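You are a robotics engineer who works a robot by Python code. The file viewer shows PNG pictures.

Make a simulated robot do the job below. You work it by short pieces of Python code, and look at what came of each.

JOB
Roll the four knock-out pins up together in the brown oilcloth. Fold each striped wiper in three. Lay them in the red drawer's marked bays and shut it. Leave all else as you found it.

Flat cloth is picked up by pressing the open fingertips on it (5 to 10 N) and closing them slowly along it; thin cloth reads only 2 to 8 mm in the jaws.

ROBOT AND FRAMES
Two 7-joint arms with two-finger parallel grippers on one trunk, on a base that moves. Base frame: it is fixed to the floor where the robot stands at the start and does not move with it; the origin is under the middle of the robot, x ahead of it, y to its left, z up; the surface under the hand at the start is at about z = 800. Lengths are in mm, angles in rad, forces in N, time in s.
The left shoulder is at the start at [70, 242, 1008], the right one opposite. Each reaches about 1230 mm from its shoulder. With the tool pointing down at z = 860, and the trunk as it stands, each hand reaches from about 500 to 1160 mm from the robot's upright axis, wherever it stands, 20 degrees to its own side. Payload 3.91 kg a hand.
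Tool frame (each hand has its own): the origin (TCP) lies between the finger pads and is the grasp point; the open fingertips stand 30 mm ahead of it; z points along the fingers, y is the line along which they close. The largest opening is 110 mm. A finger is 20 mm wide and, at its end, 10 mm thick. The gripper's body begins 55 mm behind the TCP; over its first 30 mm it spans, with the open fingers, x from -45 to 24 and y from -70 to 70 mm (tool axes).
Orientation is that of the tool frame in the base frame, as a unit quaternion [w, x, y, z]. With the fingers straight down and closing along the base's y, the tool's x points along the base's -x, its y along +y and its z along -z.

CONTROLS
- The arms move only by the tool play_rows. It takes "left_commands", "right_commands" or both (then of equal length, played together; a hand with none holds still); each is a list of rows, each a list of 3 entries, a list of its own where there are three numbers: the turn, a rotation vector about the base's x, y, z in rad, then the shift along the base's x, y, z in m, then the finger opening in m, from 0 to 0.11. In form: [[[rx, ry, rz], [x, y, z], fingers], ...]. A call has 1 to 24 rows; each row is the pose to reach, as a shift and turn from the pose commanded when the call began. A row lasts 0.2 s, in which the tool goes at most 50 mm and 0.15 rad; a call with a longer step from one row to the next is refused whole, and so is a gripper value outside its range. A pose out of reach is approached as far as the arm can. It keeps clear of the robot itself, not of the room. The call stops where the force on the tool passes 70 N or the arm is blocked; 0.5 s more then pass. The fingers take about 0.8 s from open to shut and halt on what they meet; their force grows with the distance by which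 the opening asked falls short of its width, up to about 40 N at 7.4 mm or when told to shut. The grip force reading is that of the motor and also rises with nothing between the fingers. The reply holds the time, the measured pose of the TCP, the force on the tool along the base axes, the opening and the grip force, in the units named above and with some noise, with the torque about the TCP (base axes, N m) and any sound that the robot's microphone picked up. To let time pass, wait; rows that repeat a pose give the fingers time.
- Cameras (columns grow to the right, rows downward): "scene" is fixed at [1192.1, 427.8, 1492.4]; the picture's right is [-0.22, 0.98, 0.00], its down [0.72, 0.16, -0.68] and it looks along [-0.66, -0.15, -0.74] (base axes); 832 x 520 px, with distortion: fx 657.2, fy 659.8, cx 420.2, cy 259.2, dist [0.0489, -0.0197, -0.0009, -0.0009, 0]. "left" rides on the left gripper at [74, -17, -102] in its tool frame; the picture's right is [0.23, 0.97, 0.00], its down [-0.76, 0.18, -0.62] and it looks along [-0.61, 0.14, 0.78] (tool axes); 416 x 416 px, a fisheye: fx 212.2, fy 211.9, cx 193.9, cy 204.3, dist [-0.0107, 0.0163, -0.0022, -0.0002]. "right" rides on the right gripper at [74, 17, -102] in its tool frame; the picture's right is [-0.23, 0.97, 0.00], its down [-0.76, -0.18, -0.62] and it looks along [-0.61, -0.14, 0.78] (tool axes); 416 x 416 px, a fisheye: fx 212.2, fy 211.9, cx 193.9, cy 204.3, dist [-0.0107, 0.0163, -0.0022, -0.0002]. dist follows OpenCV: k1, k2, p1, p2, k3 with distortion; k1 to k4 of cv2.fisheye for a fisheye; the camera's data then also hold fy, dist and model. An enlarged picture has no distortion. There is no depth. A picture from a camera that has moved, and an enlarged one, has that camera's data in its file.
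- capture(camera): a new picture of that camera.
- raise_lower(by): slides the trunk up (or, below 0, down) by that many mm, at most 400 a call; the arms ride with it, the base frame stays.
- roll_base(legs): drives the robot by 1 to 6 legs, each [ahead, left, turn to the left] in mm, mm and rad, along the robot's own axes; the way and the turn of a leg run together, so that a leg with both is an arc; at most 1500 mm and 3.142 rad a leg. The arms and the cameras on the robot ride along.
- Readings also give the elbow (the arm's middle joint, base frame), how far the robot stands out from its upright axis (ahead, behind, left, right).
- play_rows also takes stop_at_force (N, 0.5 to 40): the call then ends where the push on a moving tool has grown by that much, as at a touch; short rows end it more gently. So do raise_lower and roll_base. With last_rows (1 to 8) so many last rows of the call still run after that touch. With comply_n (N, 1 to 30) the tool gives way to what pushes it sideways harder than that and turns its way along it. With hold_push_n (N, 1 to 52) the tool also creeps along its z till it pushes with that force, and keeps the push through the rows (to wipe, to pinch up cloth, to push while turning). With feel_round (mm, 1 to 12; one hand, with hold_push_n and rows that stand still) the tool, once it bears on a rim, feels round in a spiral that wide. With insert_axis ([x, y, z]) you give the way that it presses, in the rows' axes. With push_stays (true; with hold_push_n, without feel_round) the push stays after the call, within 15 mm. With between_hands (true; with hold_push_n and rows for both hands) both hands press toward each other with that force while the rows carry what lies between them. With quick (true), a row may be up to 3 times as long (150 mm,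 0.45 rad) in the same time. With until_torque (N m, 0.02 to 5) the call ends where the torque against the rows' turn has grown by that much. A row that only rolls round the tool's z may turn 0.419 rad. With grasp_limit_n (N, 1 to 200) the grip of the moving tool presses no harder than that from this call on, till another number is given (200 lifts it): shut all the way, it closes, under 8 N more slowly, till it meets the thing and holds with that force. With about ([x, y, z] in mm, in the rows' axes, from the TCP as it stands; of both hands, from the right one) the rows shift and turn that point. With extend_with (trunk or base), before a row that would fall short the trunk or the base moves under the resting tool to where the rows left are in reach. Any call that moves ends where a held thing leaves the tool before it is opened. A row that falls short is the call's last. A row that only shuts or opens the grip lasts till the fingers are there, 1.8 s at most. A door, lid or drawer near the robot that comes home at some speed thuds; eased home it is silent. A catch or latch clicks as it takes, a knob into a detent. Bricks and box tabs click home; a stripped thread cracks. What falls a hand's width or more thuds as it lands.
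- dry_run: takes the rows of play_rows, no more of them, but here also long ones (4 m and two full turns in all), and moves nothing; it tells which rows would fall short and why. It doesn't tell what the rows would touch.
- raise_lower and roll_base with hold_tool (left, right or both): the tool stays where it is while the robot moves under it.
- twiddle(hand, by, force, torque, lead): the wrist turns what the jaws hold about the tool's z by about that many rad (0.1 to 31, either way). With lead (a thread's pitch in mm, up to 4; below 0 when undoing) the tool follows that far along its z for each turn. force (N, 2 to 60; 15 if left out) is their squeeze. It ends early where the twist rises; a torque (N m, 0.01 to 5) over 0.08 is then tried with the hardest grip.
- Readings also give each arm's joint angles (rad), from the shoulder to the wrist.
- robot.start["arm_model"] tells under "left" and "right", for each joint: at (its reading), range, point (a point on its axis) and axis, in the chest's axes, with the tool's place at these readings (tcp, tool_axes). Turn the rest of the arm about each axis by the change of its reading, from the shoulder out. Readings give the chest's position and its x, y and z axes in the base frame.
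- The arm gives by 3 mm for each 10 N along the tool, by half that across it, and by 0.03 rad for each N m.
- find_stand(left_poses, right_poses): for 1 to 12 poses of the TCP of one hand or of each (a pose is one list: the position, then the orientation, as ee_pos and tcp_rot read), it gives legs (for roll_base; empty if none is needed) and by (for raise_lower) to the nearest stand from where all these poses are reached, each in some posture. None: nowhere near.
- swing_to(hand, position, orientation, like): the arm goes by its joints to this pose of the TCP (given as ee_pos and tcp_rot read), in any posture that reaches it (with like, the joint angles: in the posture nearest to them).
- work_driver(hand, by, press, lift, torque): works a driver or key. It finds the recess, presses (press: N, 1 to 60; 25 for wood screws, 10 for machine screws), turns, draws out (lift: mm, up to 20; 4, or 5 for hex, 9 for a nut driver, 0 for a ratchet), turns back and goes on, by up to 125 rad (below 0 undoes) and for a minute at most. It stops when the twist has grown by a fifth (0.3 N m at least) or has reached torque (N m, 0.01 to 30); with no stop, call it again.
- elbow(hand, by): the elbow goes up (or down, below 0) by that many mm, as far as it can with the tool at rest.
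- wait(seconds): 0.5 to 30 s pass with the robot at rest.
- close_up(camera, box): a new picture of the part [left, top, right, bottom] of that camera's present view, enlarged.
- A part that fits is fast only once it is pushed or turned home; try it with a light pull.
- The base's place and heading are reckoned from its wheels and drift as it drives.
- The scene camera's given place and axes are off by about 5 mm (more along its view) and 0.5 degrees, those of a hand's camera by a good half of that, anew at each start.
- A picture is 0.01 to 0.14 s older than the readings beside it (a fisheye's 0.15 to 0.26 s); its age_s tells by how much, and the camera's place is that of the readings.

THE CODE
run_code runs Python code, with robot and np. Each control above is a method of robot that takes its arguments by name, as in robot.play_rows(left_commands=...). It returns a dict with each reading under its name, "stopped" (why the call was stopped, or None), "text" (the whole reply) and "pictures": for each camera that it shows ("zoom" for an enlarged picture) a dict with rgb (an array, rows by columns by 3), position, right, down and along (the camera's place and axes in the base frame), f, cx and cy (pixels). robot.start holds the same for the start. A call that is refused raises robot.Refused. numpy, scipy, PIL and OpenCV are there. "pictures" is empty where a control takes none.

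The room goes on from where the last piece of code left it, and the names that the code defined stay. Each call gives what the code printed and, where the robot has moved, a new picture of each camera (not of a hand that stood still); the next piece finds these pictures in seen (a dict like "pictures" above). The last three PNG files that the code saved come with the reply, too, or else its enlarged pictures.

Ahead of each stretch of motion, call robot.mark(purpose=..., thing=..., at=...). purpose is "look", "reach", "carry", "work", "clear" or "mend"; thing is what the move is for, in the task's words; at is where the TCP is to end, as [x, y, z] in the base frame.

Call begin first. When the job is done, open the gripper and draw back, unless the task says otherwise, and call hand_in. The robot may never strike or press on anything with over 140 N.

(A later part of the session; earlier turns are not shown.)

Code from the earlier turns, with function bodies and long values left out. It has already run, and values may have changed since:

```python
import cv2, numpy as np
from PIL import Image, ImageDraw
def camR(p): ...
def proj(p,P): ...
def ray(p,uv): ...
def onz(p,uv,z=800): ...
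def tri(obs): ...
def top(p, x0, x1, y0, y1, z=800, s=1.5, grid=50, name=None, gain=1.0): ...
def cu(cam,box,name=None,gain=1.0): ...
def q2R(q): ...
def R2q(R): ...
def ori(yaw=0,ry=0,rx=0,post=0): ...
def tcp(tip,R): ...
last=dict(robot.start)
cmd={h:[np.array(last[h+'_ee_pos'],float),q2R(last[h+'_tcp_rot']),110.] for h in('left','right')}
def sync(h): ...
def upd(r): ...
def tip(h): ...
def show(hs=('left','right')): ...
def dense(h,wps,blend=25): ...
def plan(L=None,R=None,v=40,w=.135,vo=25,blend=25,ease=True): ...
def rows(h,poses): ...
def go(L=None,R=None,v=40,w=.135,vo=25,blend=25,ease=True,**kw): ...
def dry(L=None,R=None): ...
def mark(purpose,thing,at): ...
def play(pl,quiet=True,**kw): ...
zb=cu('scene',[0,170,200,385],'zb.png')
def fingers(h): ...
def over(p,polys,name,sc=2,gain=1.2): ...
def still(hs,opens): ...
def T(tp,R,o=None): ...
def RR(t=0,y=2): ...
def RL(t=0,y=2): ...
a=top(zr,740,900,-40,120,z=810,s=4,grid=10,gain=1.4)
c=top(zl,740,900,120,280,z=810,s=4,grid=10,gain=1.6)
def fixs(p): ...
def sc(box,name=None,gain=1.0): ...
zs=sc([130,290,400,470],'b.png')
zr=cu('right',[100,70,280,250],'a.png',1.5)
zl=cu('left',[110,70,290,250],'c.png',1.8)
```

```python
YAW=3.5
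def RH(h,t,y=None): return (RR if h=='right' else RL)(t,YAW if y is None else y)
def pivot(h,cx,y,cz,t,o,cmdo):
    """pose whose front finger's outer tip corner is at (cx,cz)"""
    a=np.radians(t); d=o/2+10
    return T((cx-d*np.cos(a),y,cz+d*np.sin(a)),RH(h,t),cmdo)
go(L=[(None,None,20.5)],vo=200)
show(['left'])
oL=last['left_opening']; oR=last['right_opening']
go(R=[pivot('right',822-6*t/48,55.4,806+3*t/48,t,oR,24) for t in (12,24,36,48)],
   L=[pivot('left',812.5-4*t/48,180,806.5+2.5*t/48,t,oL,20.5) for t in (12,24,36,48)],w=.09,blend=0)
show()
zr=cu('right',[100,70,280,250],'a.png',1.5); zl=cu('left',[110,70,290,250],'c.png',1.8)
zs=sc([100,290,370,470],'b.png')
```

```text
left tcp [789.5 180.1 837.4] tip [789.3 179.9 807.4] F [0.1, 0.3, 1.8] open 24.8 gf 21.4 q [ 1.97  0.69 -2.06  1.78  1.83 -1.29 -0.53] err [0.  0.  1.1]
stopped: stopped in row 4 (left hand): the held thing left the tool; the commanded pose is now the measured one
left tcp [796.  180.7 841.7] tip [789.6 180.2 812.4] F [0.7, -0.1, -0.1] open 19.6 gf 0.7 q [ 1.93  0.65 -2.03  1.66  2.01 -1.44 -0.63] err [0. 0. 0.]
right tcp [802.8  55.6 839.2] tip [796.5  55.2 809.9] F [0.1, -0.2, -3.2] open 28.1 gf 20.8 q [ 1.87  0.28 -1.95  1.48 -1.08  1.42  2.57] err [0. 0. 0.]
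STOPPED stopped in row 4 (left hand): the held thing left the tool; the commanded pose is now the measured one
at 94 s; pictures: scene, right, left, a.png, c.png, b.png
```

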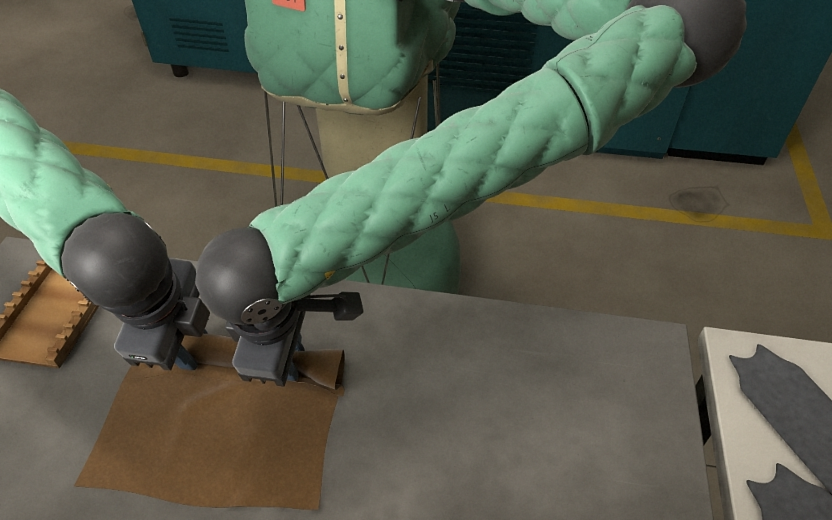

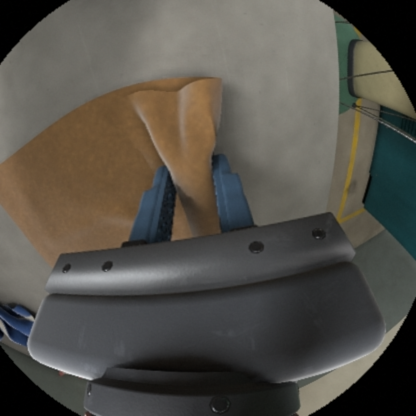

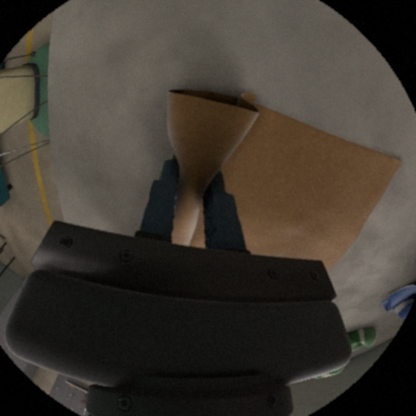

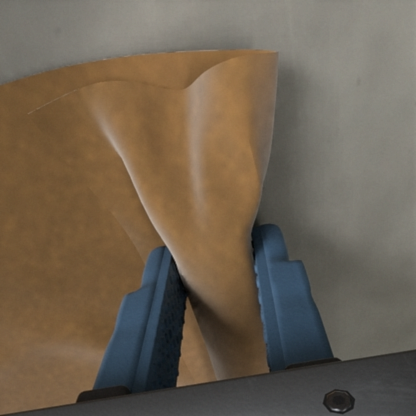

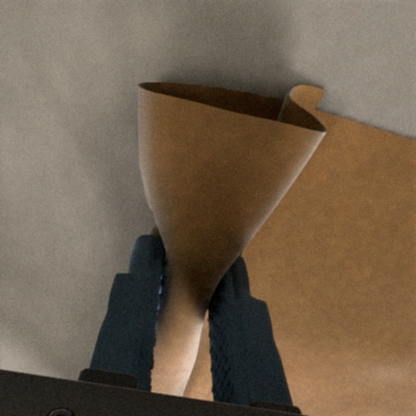

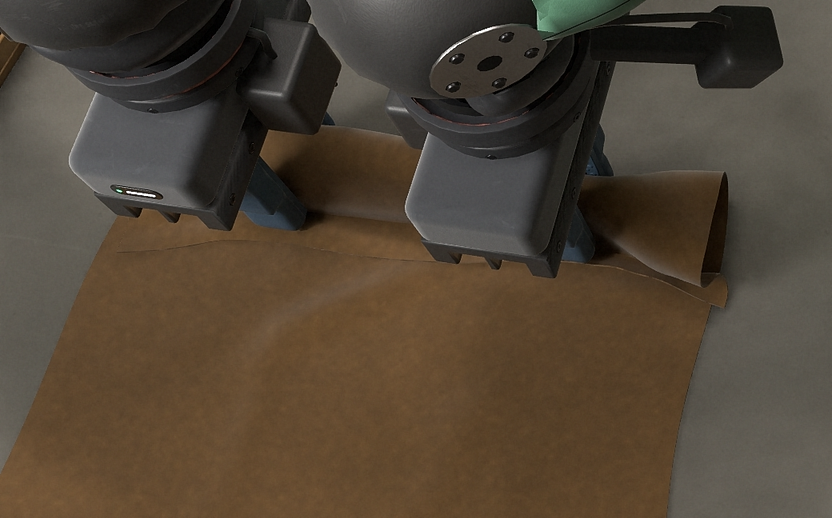

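```python
cmd['left'][2]=19.6; cmd['right'][2]=24
go(L=[(None,None,15)],vo=200)
show(['left'])
oL=last['left_opening']
go(R=[pivot('right',822-6*t/48,55.4,806+2*t/48,t,oR,24) for t in (24,36,48)],
   L=[pivot('left',809,180,807.5,t,oL,15) for t in (24,36,48)],w=.09,blend=0)
show()
zr=cu('right',[100,70,280,250],'a.png',1.5); zl=cu('left',[110,70,290,250],'c.png',1.8)
zs=sc([100,290,370,470],'b.png')
```

```text
stopped: stopped in row 1 (right hand): the held thing left the tool; the commanded pose is now the measured one
left tcp [795.9 181.2 842.2] tip [789.6 180.7 812.9] F [0.3, 0.4, 1.2] open 14.4 gf 3.9 q [ 1.93  0.65 -2.03  1.66  2.01 -1.44 -0.63] err [0. 0. 0.]
STOPPED stopped in row 1 (right hand): the held thing left the tool; the commanded pose is now the measured one
left tcp [819.8 181.2 840.3] tip [797.5 180.  820.2] F [0.0, -0.8, -1.3] open 14.4 gf 3.1 q [ 1.79  0.5  -2.02  1.27  2.43 -1.92 -0.79] err [ 0.1 -0.2 -0.1]
right tcp [822.3  57.  848.7] tip [800.   55.7 828.7] F [1.1, 0.0, -0.5] open 22.9 gf 0.5 q [ 1.73  0.14 -1.93  1.07 -0.66  1.93  2.42] err [0.1 0.2 2.8]
at 97 s; pictures: scene, right, left, a.png, c.png, b.png
```

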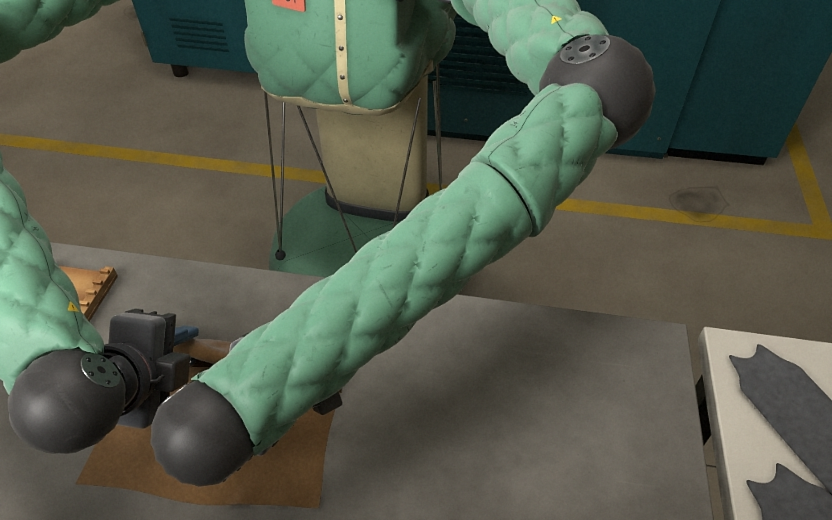

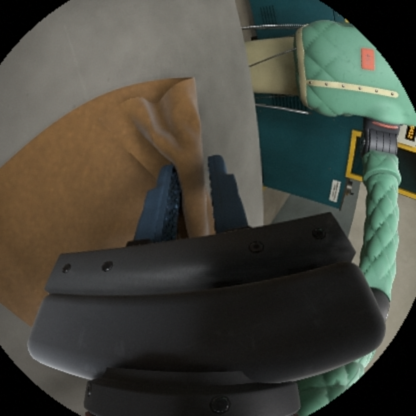

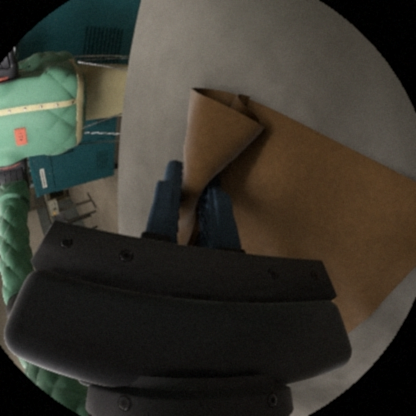

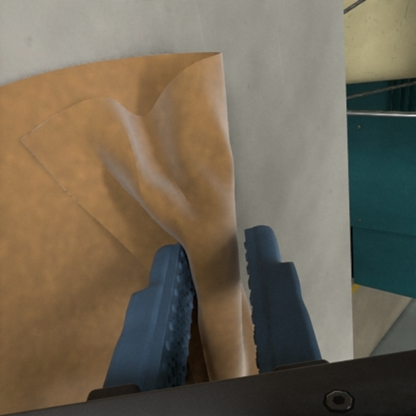

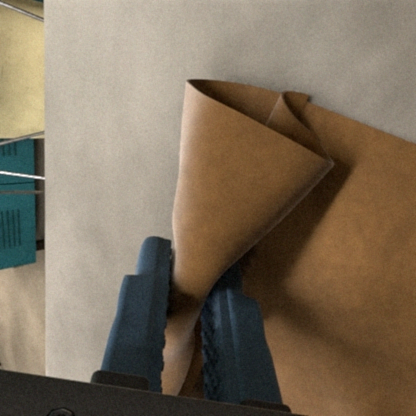

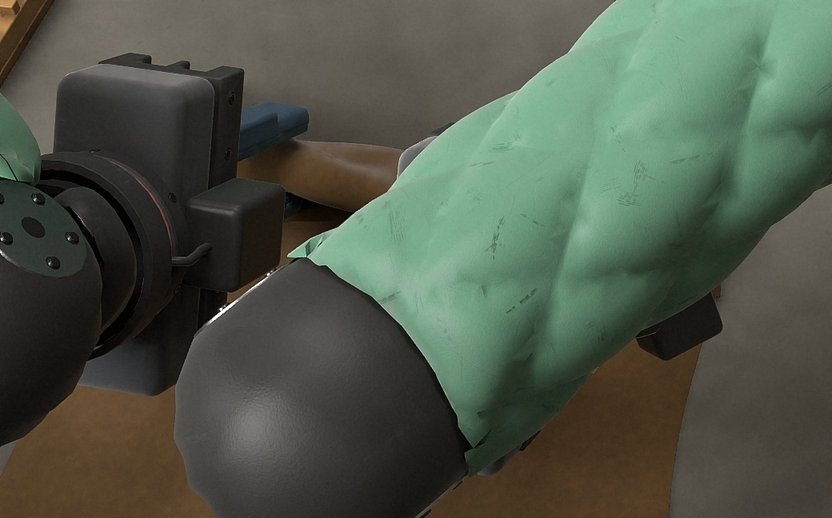

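```python
def fin(h,cx,y,cz,t,o,yaw=None):
    """pose whose front finger's inner tip corner is at (cx,cz)"""
    a=np.radians(t); d=o/2
    return T((cx-d*np.cos(a),y,cz+d*np.sin(a)),RH(h,t,yaw),o)
sync('left');sync('right'); cmd['right'][2]=23; cmd['left'][2]=15
go(R=[fin('right',808,55.5,819,48,32),fin('right',821,56,815,35,46),fin('right',837,56,812,18,66),fin('right',855,56,810,0,86)],
   L=[fin('left',803,180,815,48,30),fin('left',815,180,813.5,35,46),fin('left',830,180,811.5,18,66),fin('left',848,180,810,0,86)],v=10,w=.1,vo=7,blend=5)
show()
zr=cu('right',[80,50,300,270],'a.png',1.5); zl=cu('left',[90,50,310,270],'c.png',1.8)
zs=sc([100,290,370,470],'b.png')
```

```text
left tcp [805.2 179.8 842.5] tip [804.9 179.7 812.5] F [0.6, -0.1, 6.5] open 86.6 gf 0.1 q [ 1.96  0.67 -2.05  1.73  1.84 -1.3  -0.55] err [ 0.2 -0.2  2.5]
right tcp [812.4  55.7 844.1] tip [812.1  55.6 814.1] F [-0.4, -0.1, 10.6] open 87.0 gf 0.6 q [ 1.94  0.29 -2.02  1.56 -1.2   1.25  2.64] err [ 0.4 -0.3  4.1]
at 101 s; pictures: scene, right, left, a.png, c.png, b.png
```

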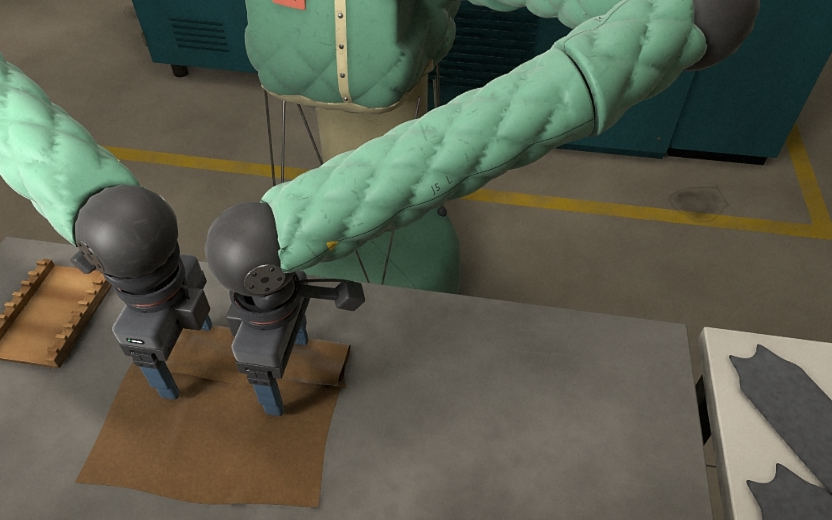

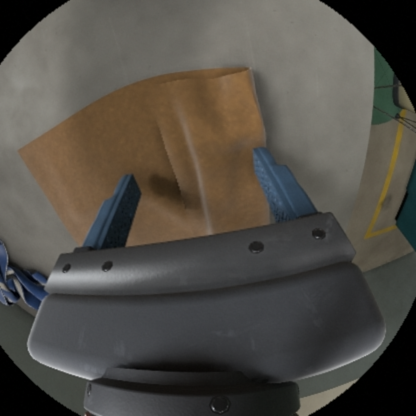

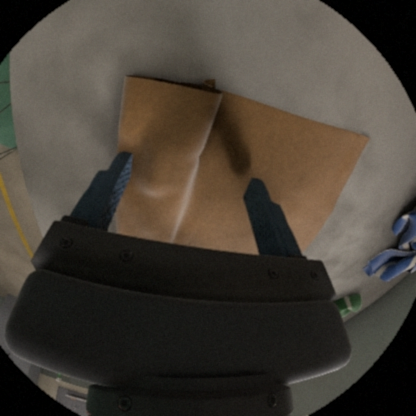

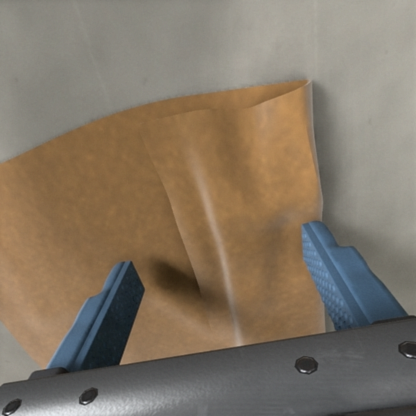

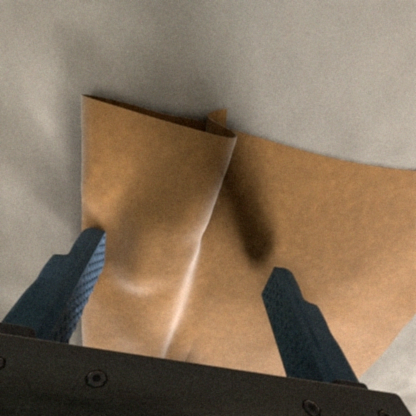

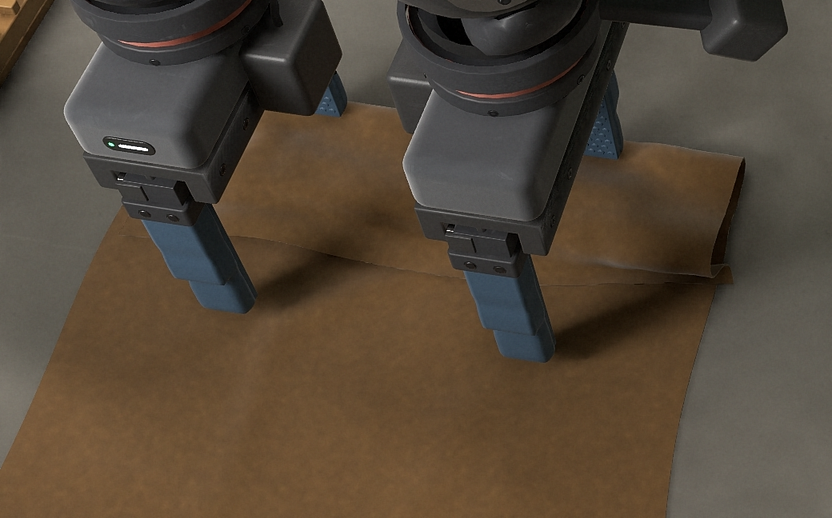

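```python
mark('mend','roll the pins up in the oilcloth',(838,55,847))
sync('left');sync('right')
def rel(h,d,R=None,o=None): return (cmd[h][0]+np.array(d,float),R,o)
go(R=[rel('right',(5,0,3)),rel('right',(26,1.5,3))],L=[rel('left',(5,0,3)),rel('left',(26,1.5,3))],v=4,ease=False,blend=0,hold_push_n=4)
show()
zr=cu('right',[80,50,300,270],'a.png',1.5); zl=cu('left',[90,50,310,270],'c.png',1.8)
zs=sc([100,290,370,470],'b.png')
```

```text
left tcp [830.8 181.5 840.1] tip [830.6 181.4 810.1] F [0.0, -0.3, -0.5] open 86.6 gf 0.0 q [ 1.94  0.65 -2.04  1.67  1.84 -1.31 -0.59] err [0. 0. 0.]
right tcp [838.1  57.4 842.9] tip [838.1  57.3 812.9] F [0.3, -0.5, 0.6] open 87.0 gf 0.3 q [ 1.92  0.27 -2.02  1.49 -1.2   1.26  2.6 ] err [0. 0. 0.]
at 103 s; pictures: scene, right, left, a.png, c.png, b.png
```

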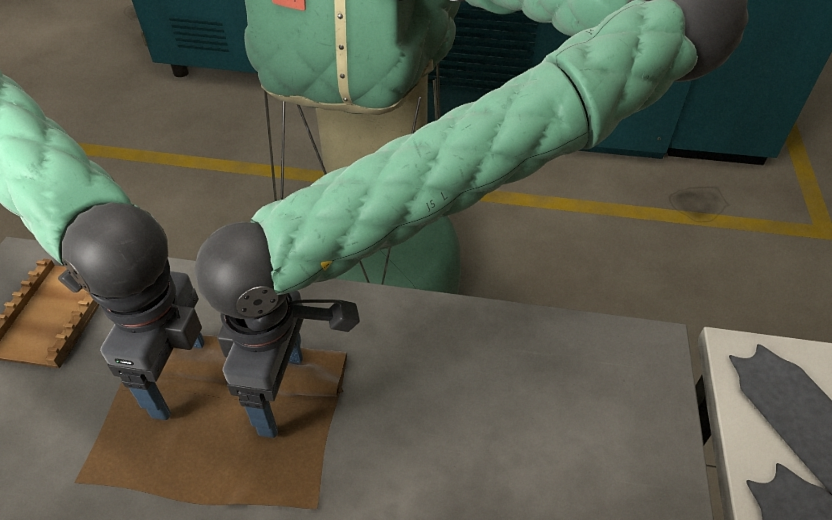

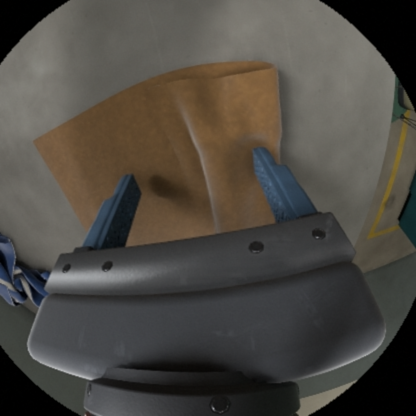

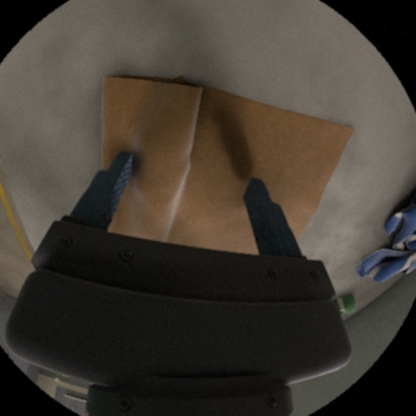

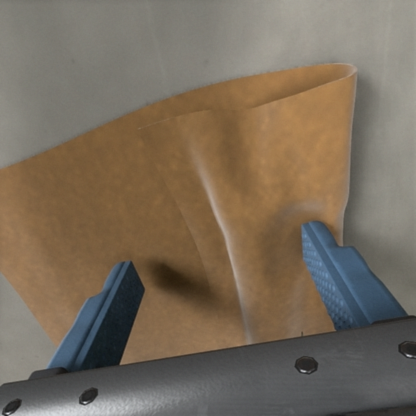

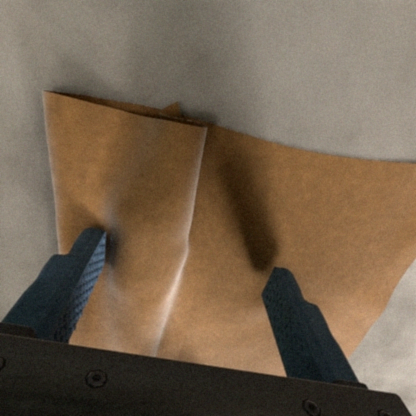

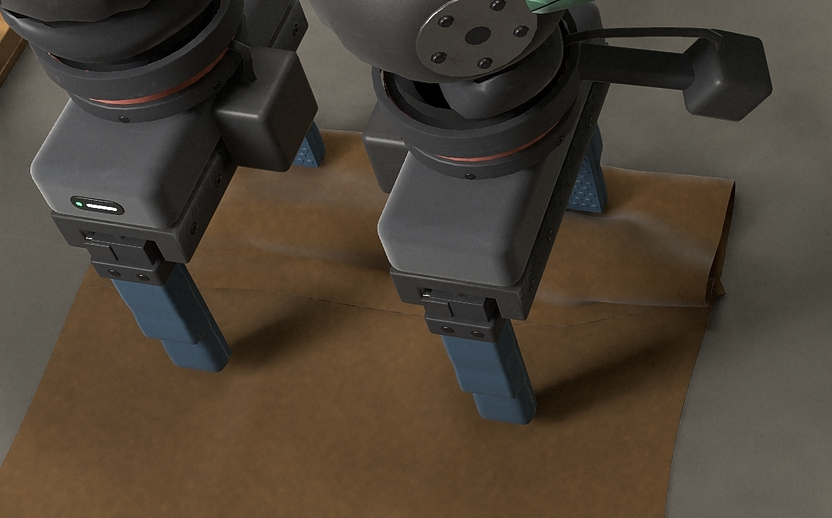

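```python
def both(zr,zl,x0,x1,z=810,name='a.png'):
    a=top(zr,x0,x1,-40,120,z=z,s=4,grid=10,gain=1.4)
    c=top(zl,x0,x1,120,280,z=z,s=4,grid=10,gain=1.6)
    Image.fromarray(np.hstack([a,c])).save(name)
both(zr,zl,750,910,z=808)
top(zs,750,1000,-40,280,z=805,s=4,grid=10,gain=1.5,name='c.png')
zq=sc([290,335,370,415],'b.png',1.6)
```

```text
at 103 s; pictures: a.png, c.png, b.png
```

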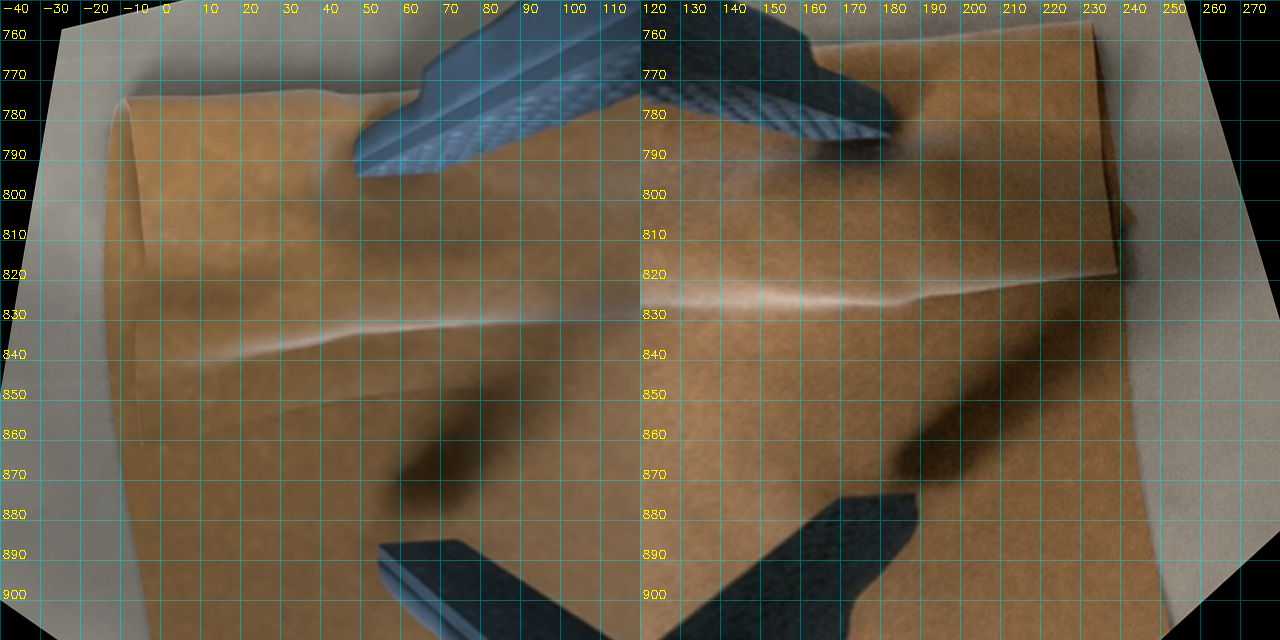

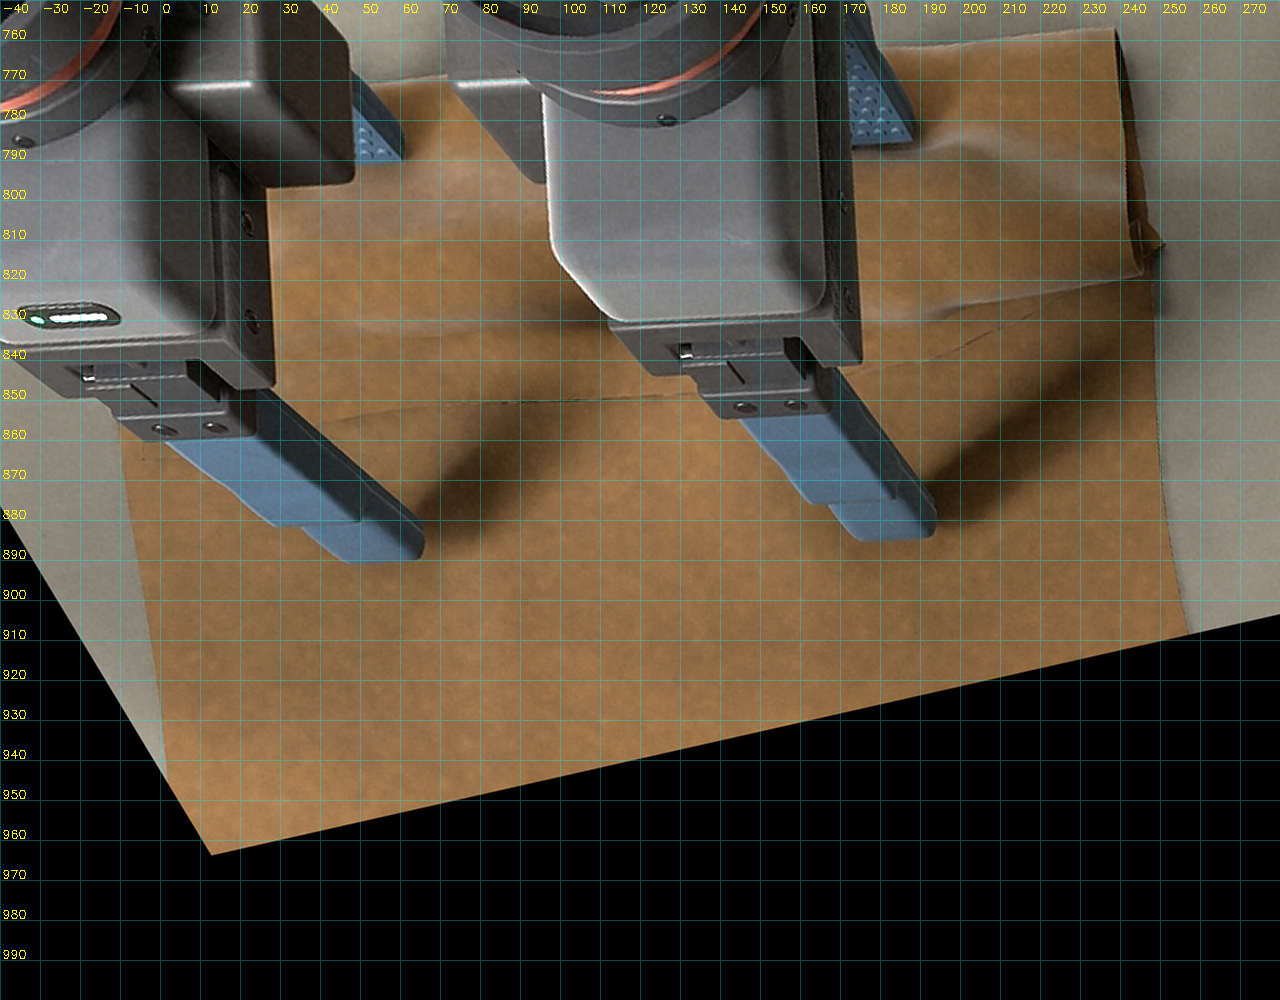

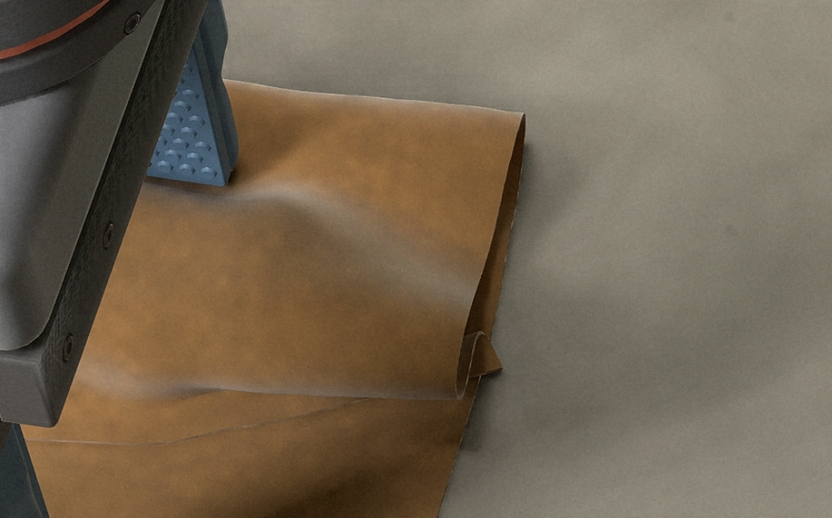

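```python
sync('left');sync('right'); YAW=3.5
for h in cmd: cmd[h][2]=86
go(R=[rel('right',(0,0,16)),fin('right',836,56,828,0,74),fin('right',835.5,56,803.2,0,74)],
   L=[rel('left',(0,0,18)),fin('left',829,181,828,0,76),fin('left',828.5,181,803.2,0,76)],v=[20,25,8],blend=8)
show()
def squeeze(xr,xl,o,z=803.2,t=0):
    for k in range(4):
        r=go(R=[fin('right',xr,56,z,t,o)],L=[fin('left',xl,181,z,t,o)],vo=4.5,ease=False)
        if not r['stopped']: break
        for h in cmd: cmd[h][2]=last[h+'_opening']
squeeze(835,828,28)
go(R=[(None,None,28)],L=[(None,None,28)])
show()
zr=cu('right',[100,70,280,250],'a.png',1.5); zl=cu('left',[110,70,290,250],'c.png',1.8)
zs=sc([100,290,370,470],'b.png')
```

```text
left tcp [790.4 181.4 833.7] tip [790.5 181.4 803.7] F [0.1, 0.0, -0.1] open 76.6 gf 0.2 q [ 1.96  0.7  -2.05  1.78  1.81 -1.3  -0.52] err [-0.1  0.4  0.5]
right tcp [798.5  56.  832.8] tip [798.5  55.9 802.8] F [-0.2, -0.4, 0.2] open 74.4 gf 0.1 q [ 1.94  0.3  -2.03  1.6  -1.22  1.24  2.68] err [ 0.   0.  -0.4]
stopped: stopped in row 11 (left hand): the held thing left the tool; the commanded pose is now the measured one
left tcp [813.8 181.4 833.6] tip [813.9 181.4 803.6] F [-0.2, -0.7, -0.3] open 27.8 gf 1.9 q [ 1.95  0.67 -2.05  1.72  1.82 -1.3  -0.56] err [-0.2  0.4  0.4]
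right tcp [821.2  55.9 833.7] tip [821.2  55.9 803.7] F [0.0, -0.5, 0.4] open 27.8 gf 0.9 q [ 1.92  0.28 -2.02  1.54 -1.21  1.25  2.63] err [ 0.2 -0.1  0.5]
at 108 s; pictures: scene, right, left, a.png, c.png, b.png
```

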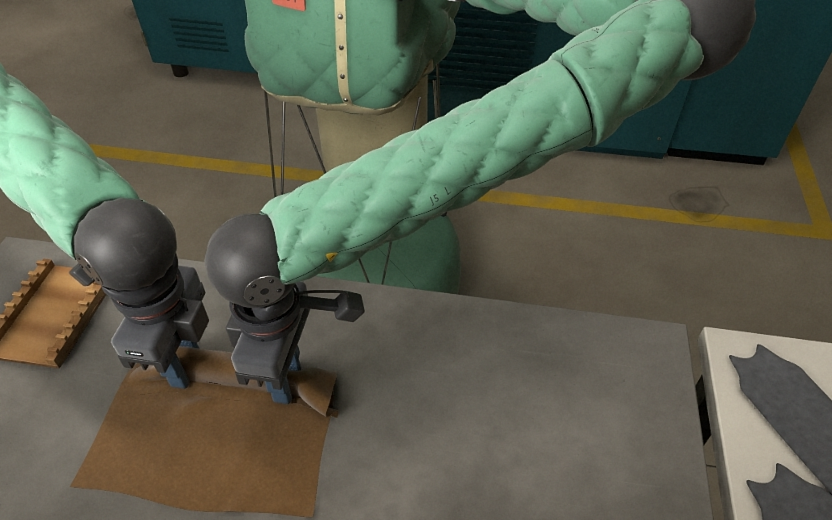

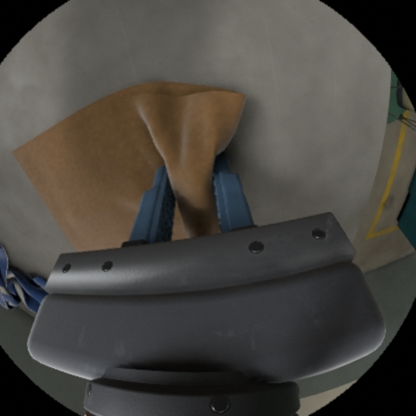

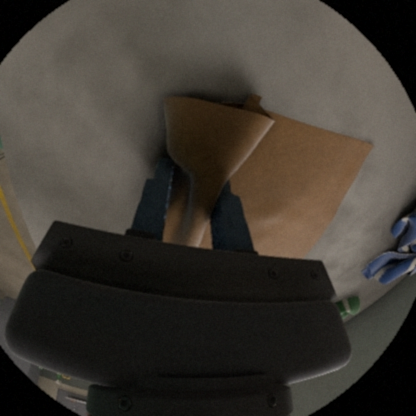

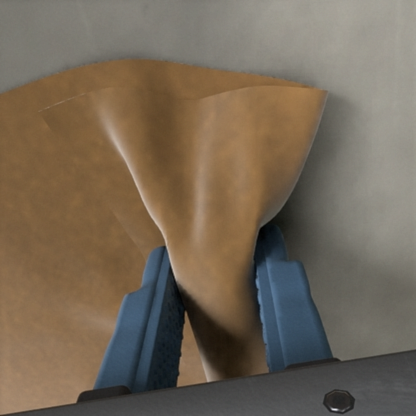

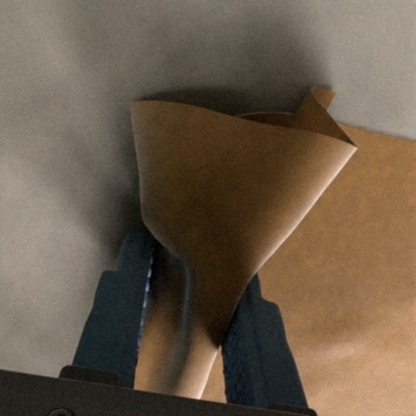

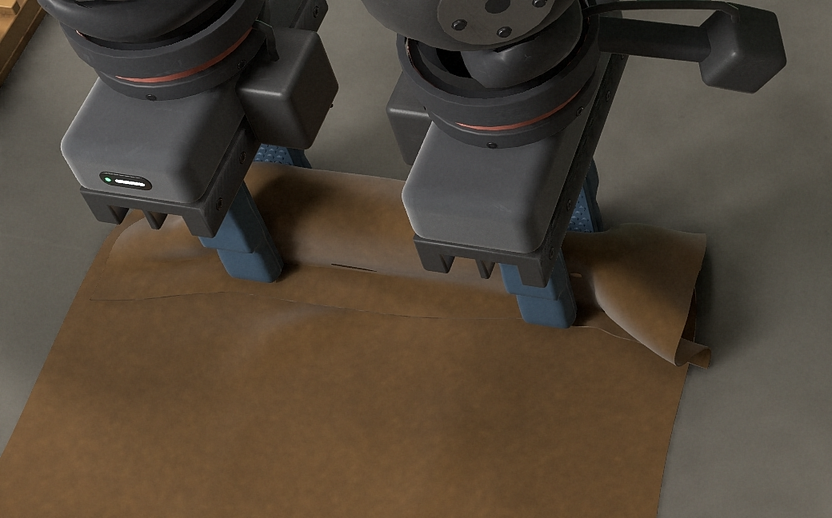

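```python
go(R=[rel('right',(0,0,-1.6),None,28)],L=[rel('left',(0,0,-1.6),None,28)])
show()
go(R=[rel('right',(1.5,0,0),None,23)],L=[rel('left',(1.5,0,0),None,23)],vo=200)
show()
zr=cu('right',[100,70,280,250],'a.png',1.5); zl=cu('left',[110,70,290,250],'c.png',1.8)
```

```text
left tcp [813.9 181.1 832.1] tip [814.  181.1 802.1] F [-0.5, -0.6, 0.5] open 27.8 gf 1.6 q [ 1.94  0.67 -2.05  1.72  1.82 -1.3  -0.56] err [-0.1  0.1  0.5]
right tcp [820.6  55.9 831.9] tip [820.6  55.9 801.9] F [0.3, 0.0, 0.5] open 27.8 gf 1.0 q [ 1.92  0.28 -2.02  1.54 -1.21  1.24  2.63] err [-0.4 -0.1  0.3]
left tcp [815.2 181.  832.4] tip [815.2 180.9 802.4] F [0.0, -0.3, 3.0] open 25.5 gf 14.8 q [ 1.94  0.67 -2.04  1.72  1.82 -1.3  -0.56] err [-0.3  0.   0.8]
right tcp [822.   55.7 832. ] tip [822.   55.7 802. ] F [0.5, -0.5, 1.8] open 26.3 gf 17.5 q [ 1.92  0.28 -2.02  1.54 -1.21  1.25  2.63] err [-0.5 -0.3  0.4]
at 110 s; pictures: scene, a.png, c.png
```

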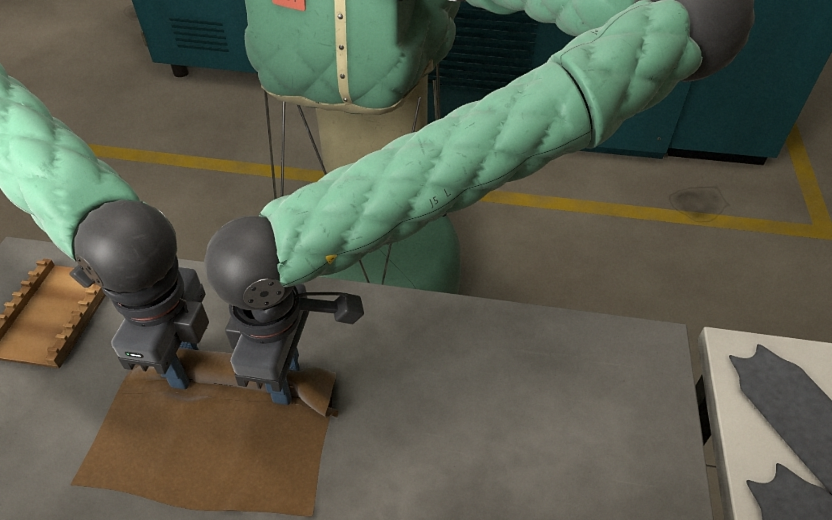

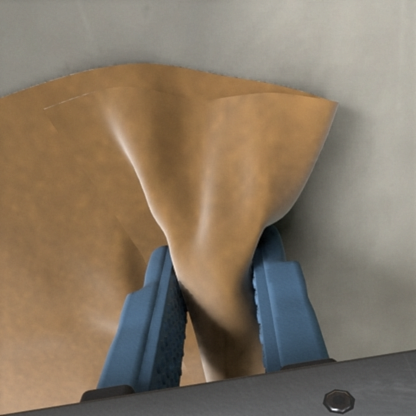

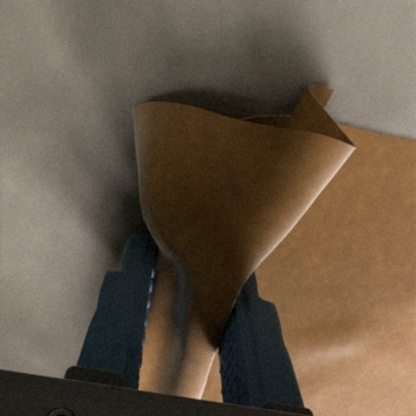

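```python
mark('work','roll the pins up in the oilcloth',(840,56,865))
go(R=[T((821,56,818),RH('right',3)),T((823,56,842),RH('right',32))],L=[T((814,181,818),RH('left',3)),T((816,181,842),RH('left',32))],v=7,w=.09)
show()
zr=cu('right',[80,50,300,270],'a.png',1.5); zl=cu('left',[90,50,310,270],'c.png',1.8)
zs=sc([100,290,370,470],'b.png')
```

```text
stopped: stopped in row 5 (left hand): the held thing left the tool; the commanded pose is now the measured one
left tcp [818.5 180.7 851.3] tip [814.9 180.5 821.5] F [0.0, -0.4, -0.2] open 22.6 gf 0.0 q [ 1.93  0.65 -2.01  1.64  1.94 -1.41 -0.63] err [0. 0. 0.]
right tcp [825.3  56.6 851.1] tip [821.7  56.5 821.3] F [-0.2, -0.5, 0.3] open 21.8 gf 0.0 q [ 1.91  0.27 -1.99  1.47 -1.1   1.36  2.56] err [0. 0. 0.]
STOPPED stopped in row 5 (left hand): the held thing left the tool; the commanded pose is now the measured one
at 111 s; pictures: scene, right, left, a.png, c.png, b.png
```

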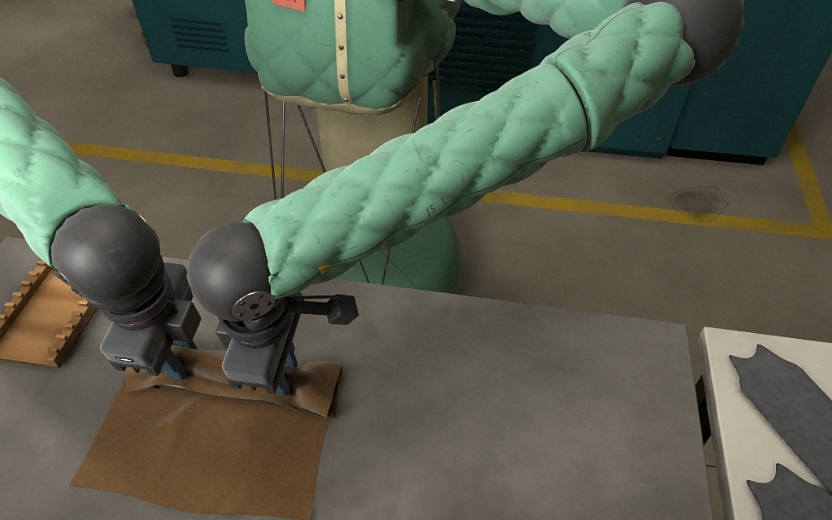

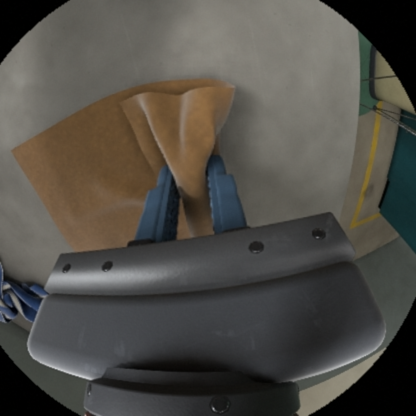

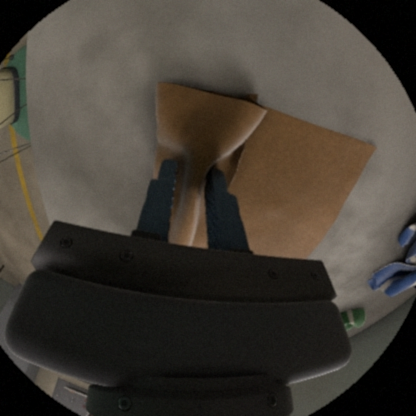

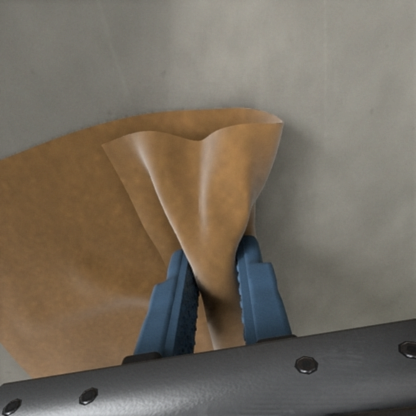

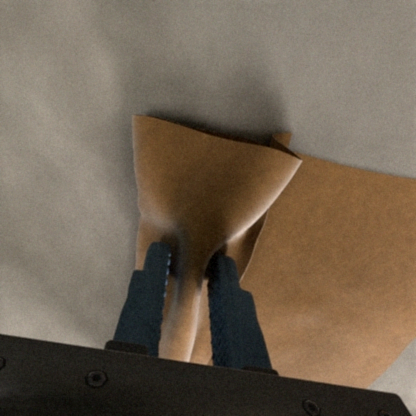

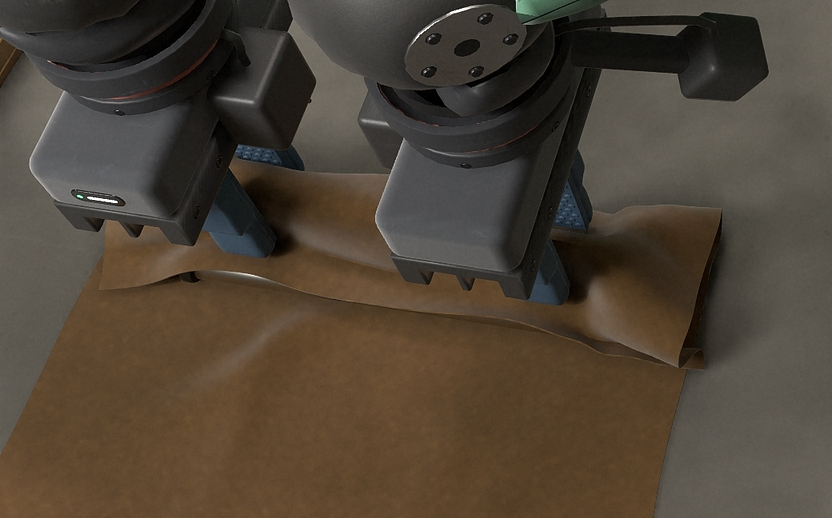

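```python
mark('mend','oilcloth far edge',(952,40,860))
cmd['left'][2]=23;cmd['right'][2]=23
go(R=[T((822,56,826),RH('right',6),40),T((828,54,855),RH('right',4),40),T((945,42,835),RH('right',0),24)],
   L=[T((815,181,826),RH('left',6),40),T((821,183,855),RH('left',4),40),T((945,212,835),RH('left',0),24)],v=30,vo=12)
show()
zr=cu('right',[60,20,340,300]); zl=cu('left',[50,20,330,300]); both(zr,zl,770,1010,z=802)
zs=sc([60,320,360,520],'b.png',1.3)
```

```text
left tcp [945.6 211.9 863.9] tip [945.6 212.  833.9] F [0.4, -0.3, -0.5] open 25.5 gf 0.0 q [ 1.89  0.55 -2.    1.33  1.89 -1.39 -0.82] err [ 0.6 -0.1 -1.1]
right tcp [945.2  41.4 864.4] tip [945.2  41.5 834.4] F [0.0, 0.1, 0.1] open 22.9 gf 0.0 q [ 1.87  0.2  -1.99  1.17 -1.16  1.36  2.38] err [ 0.2 -0.6 -0.6]
at 114 s; pictures: scene, right, left, a.png, b.png
```

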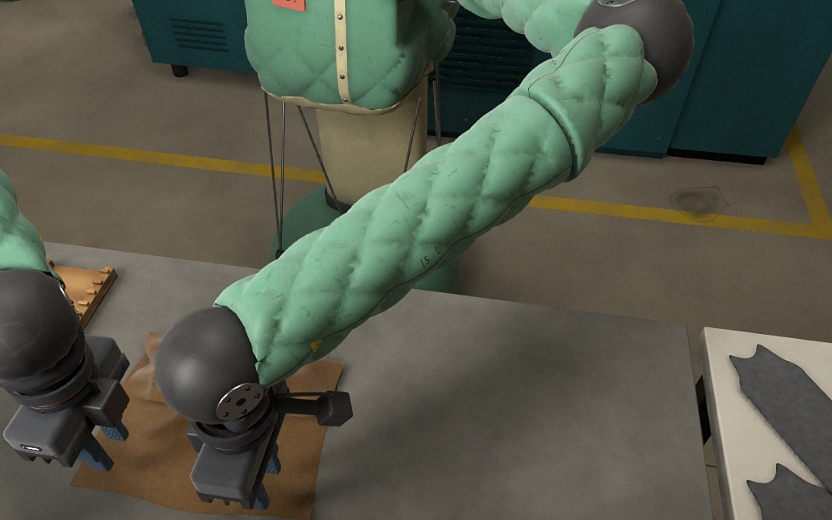

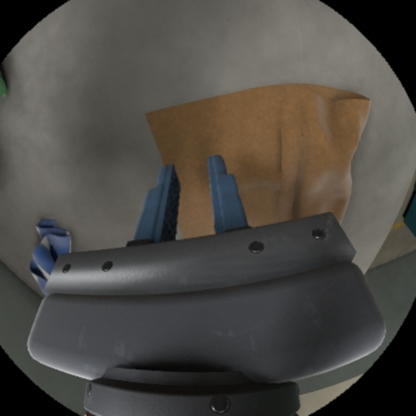

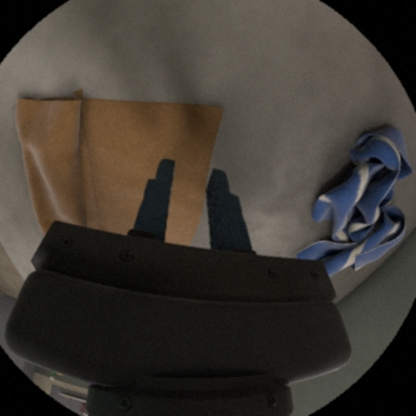

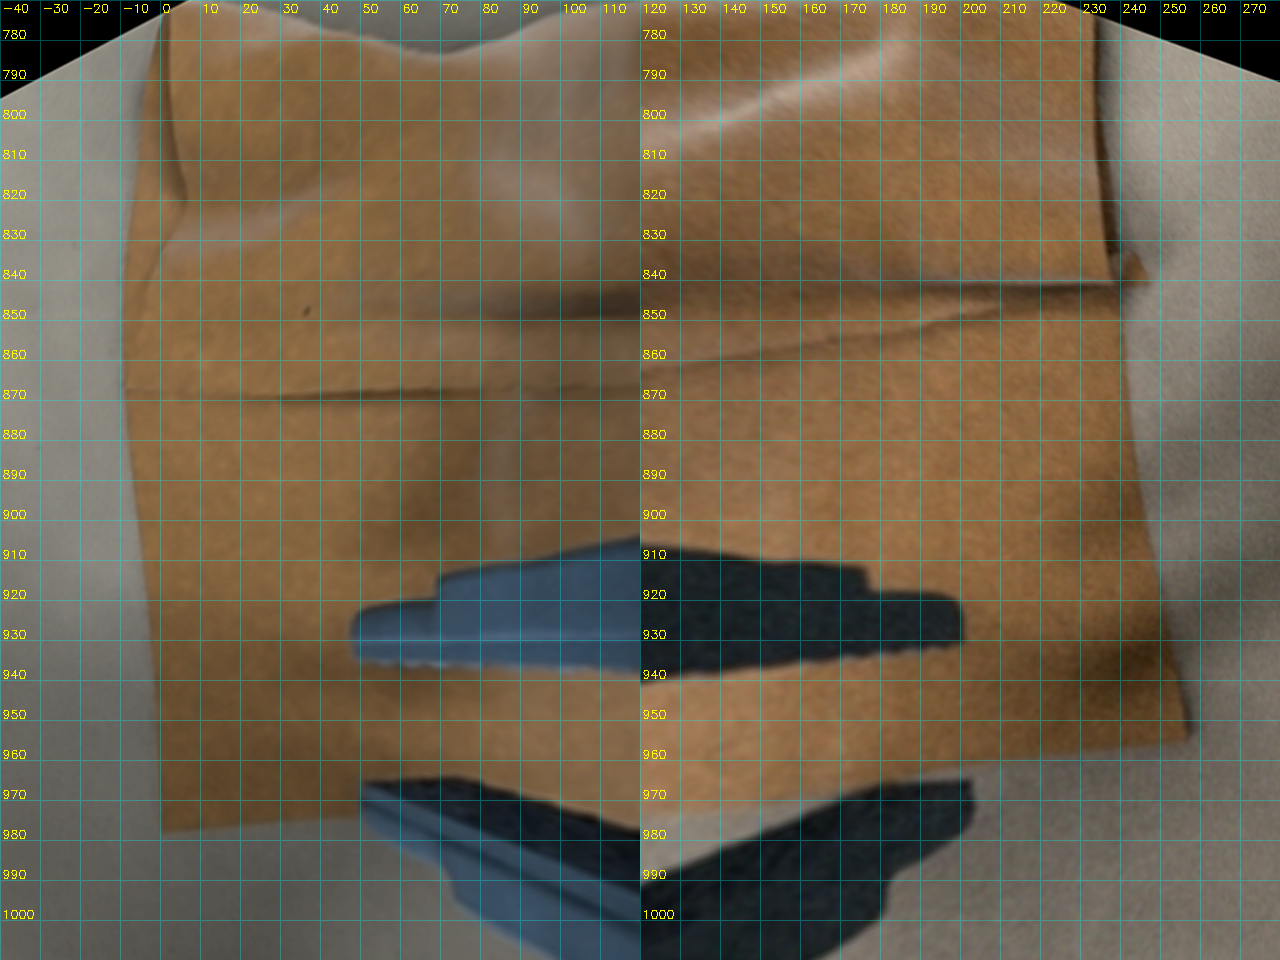

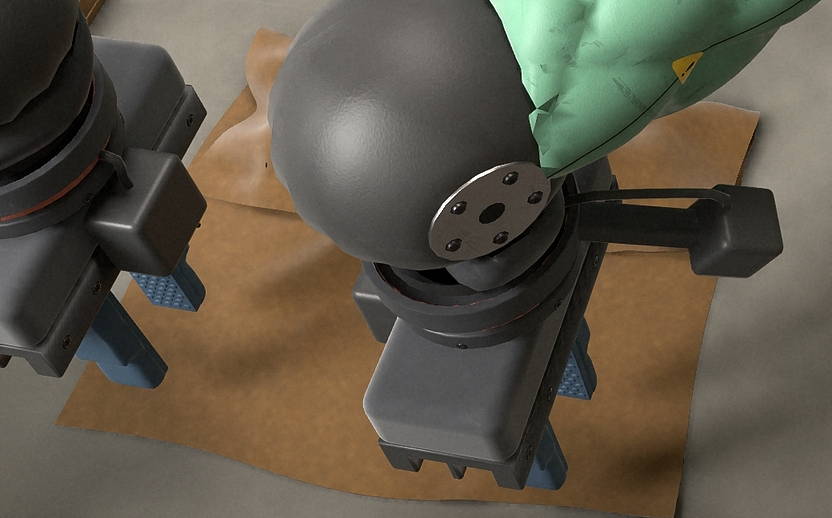

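```python
mark('reach','oilcloth far edge',(957,40,831))
def pinch(hs,o0,n=6):
    play(still(hs,[o0]*3),hold_push_n=n)
    r=play(still(hs,list(np.arange(o0-4,2,-4))+[0,0,0]),hold_push_n=n)
    for h in hs: cmd[h][0]=cmd[h][0]+np.array([0,0,-0.3*max(0,last[h+'_ft_force'][2])])
    return r
go(R=[T((957.5,40,818),RH('right',0,5),23),T((957.5,40,802.5),RH('right',0,5),23)],L=[T((942.5,212,818),RH('left',0,5),23),T((942.5,212,803),RH('left',0,5),23)],v=[25,12],blend=5)
pinch(('left','right'),23)
show()
zr=cu('right',[130,90,270,230],'a.png',1.5); zl=cu('left',[120,90,260,230],'c.png',1.8)
```

```text
left tcp [942.5 211.8 831.3] tip [942.7 211.6 801.3] F [1.0, -1.2, 5.5] open 1.5 gf 29.8 q [ 1.85  0.56 -2.    1.34  1.86 -1.35 -0.78] err [0.  0.  1.6]
right tcp [957.6  40.4 831.1] tip [957.7  40.4 801.1] F [-1.5, -0.2, 6.0] open 1.9 gf 33.5 q [ 1.82  0.18 -1.99  1.12 -1.18  1.34  2.33] err [0.  0.  1.8]
at 117 s; pictures: scene, right, left, a.png, c.png
```

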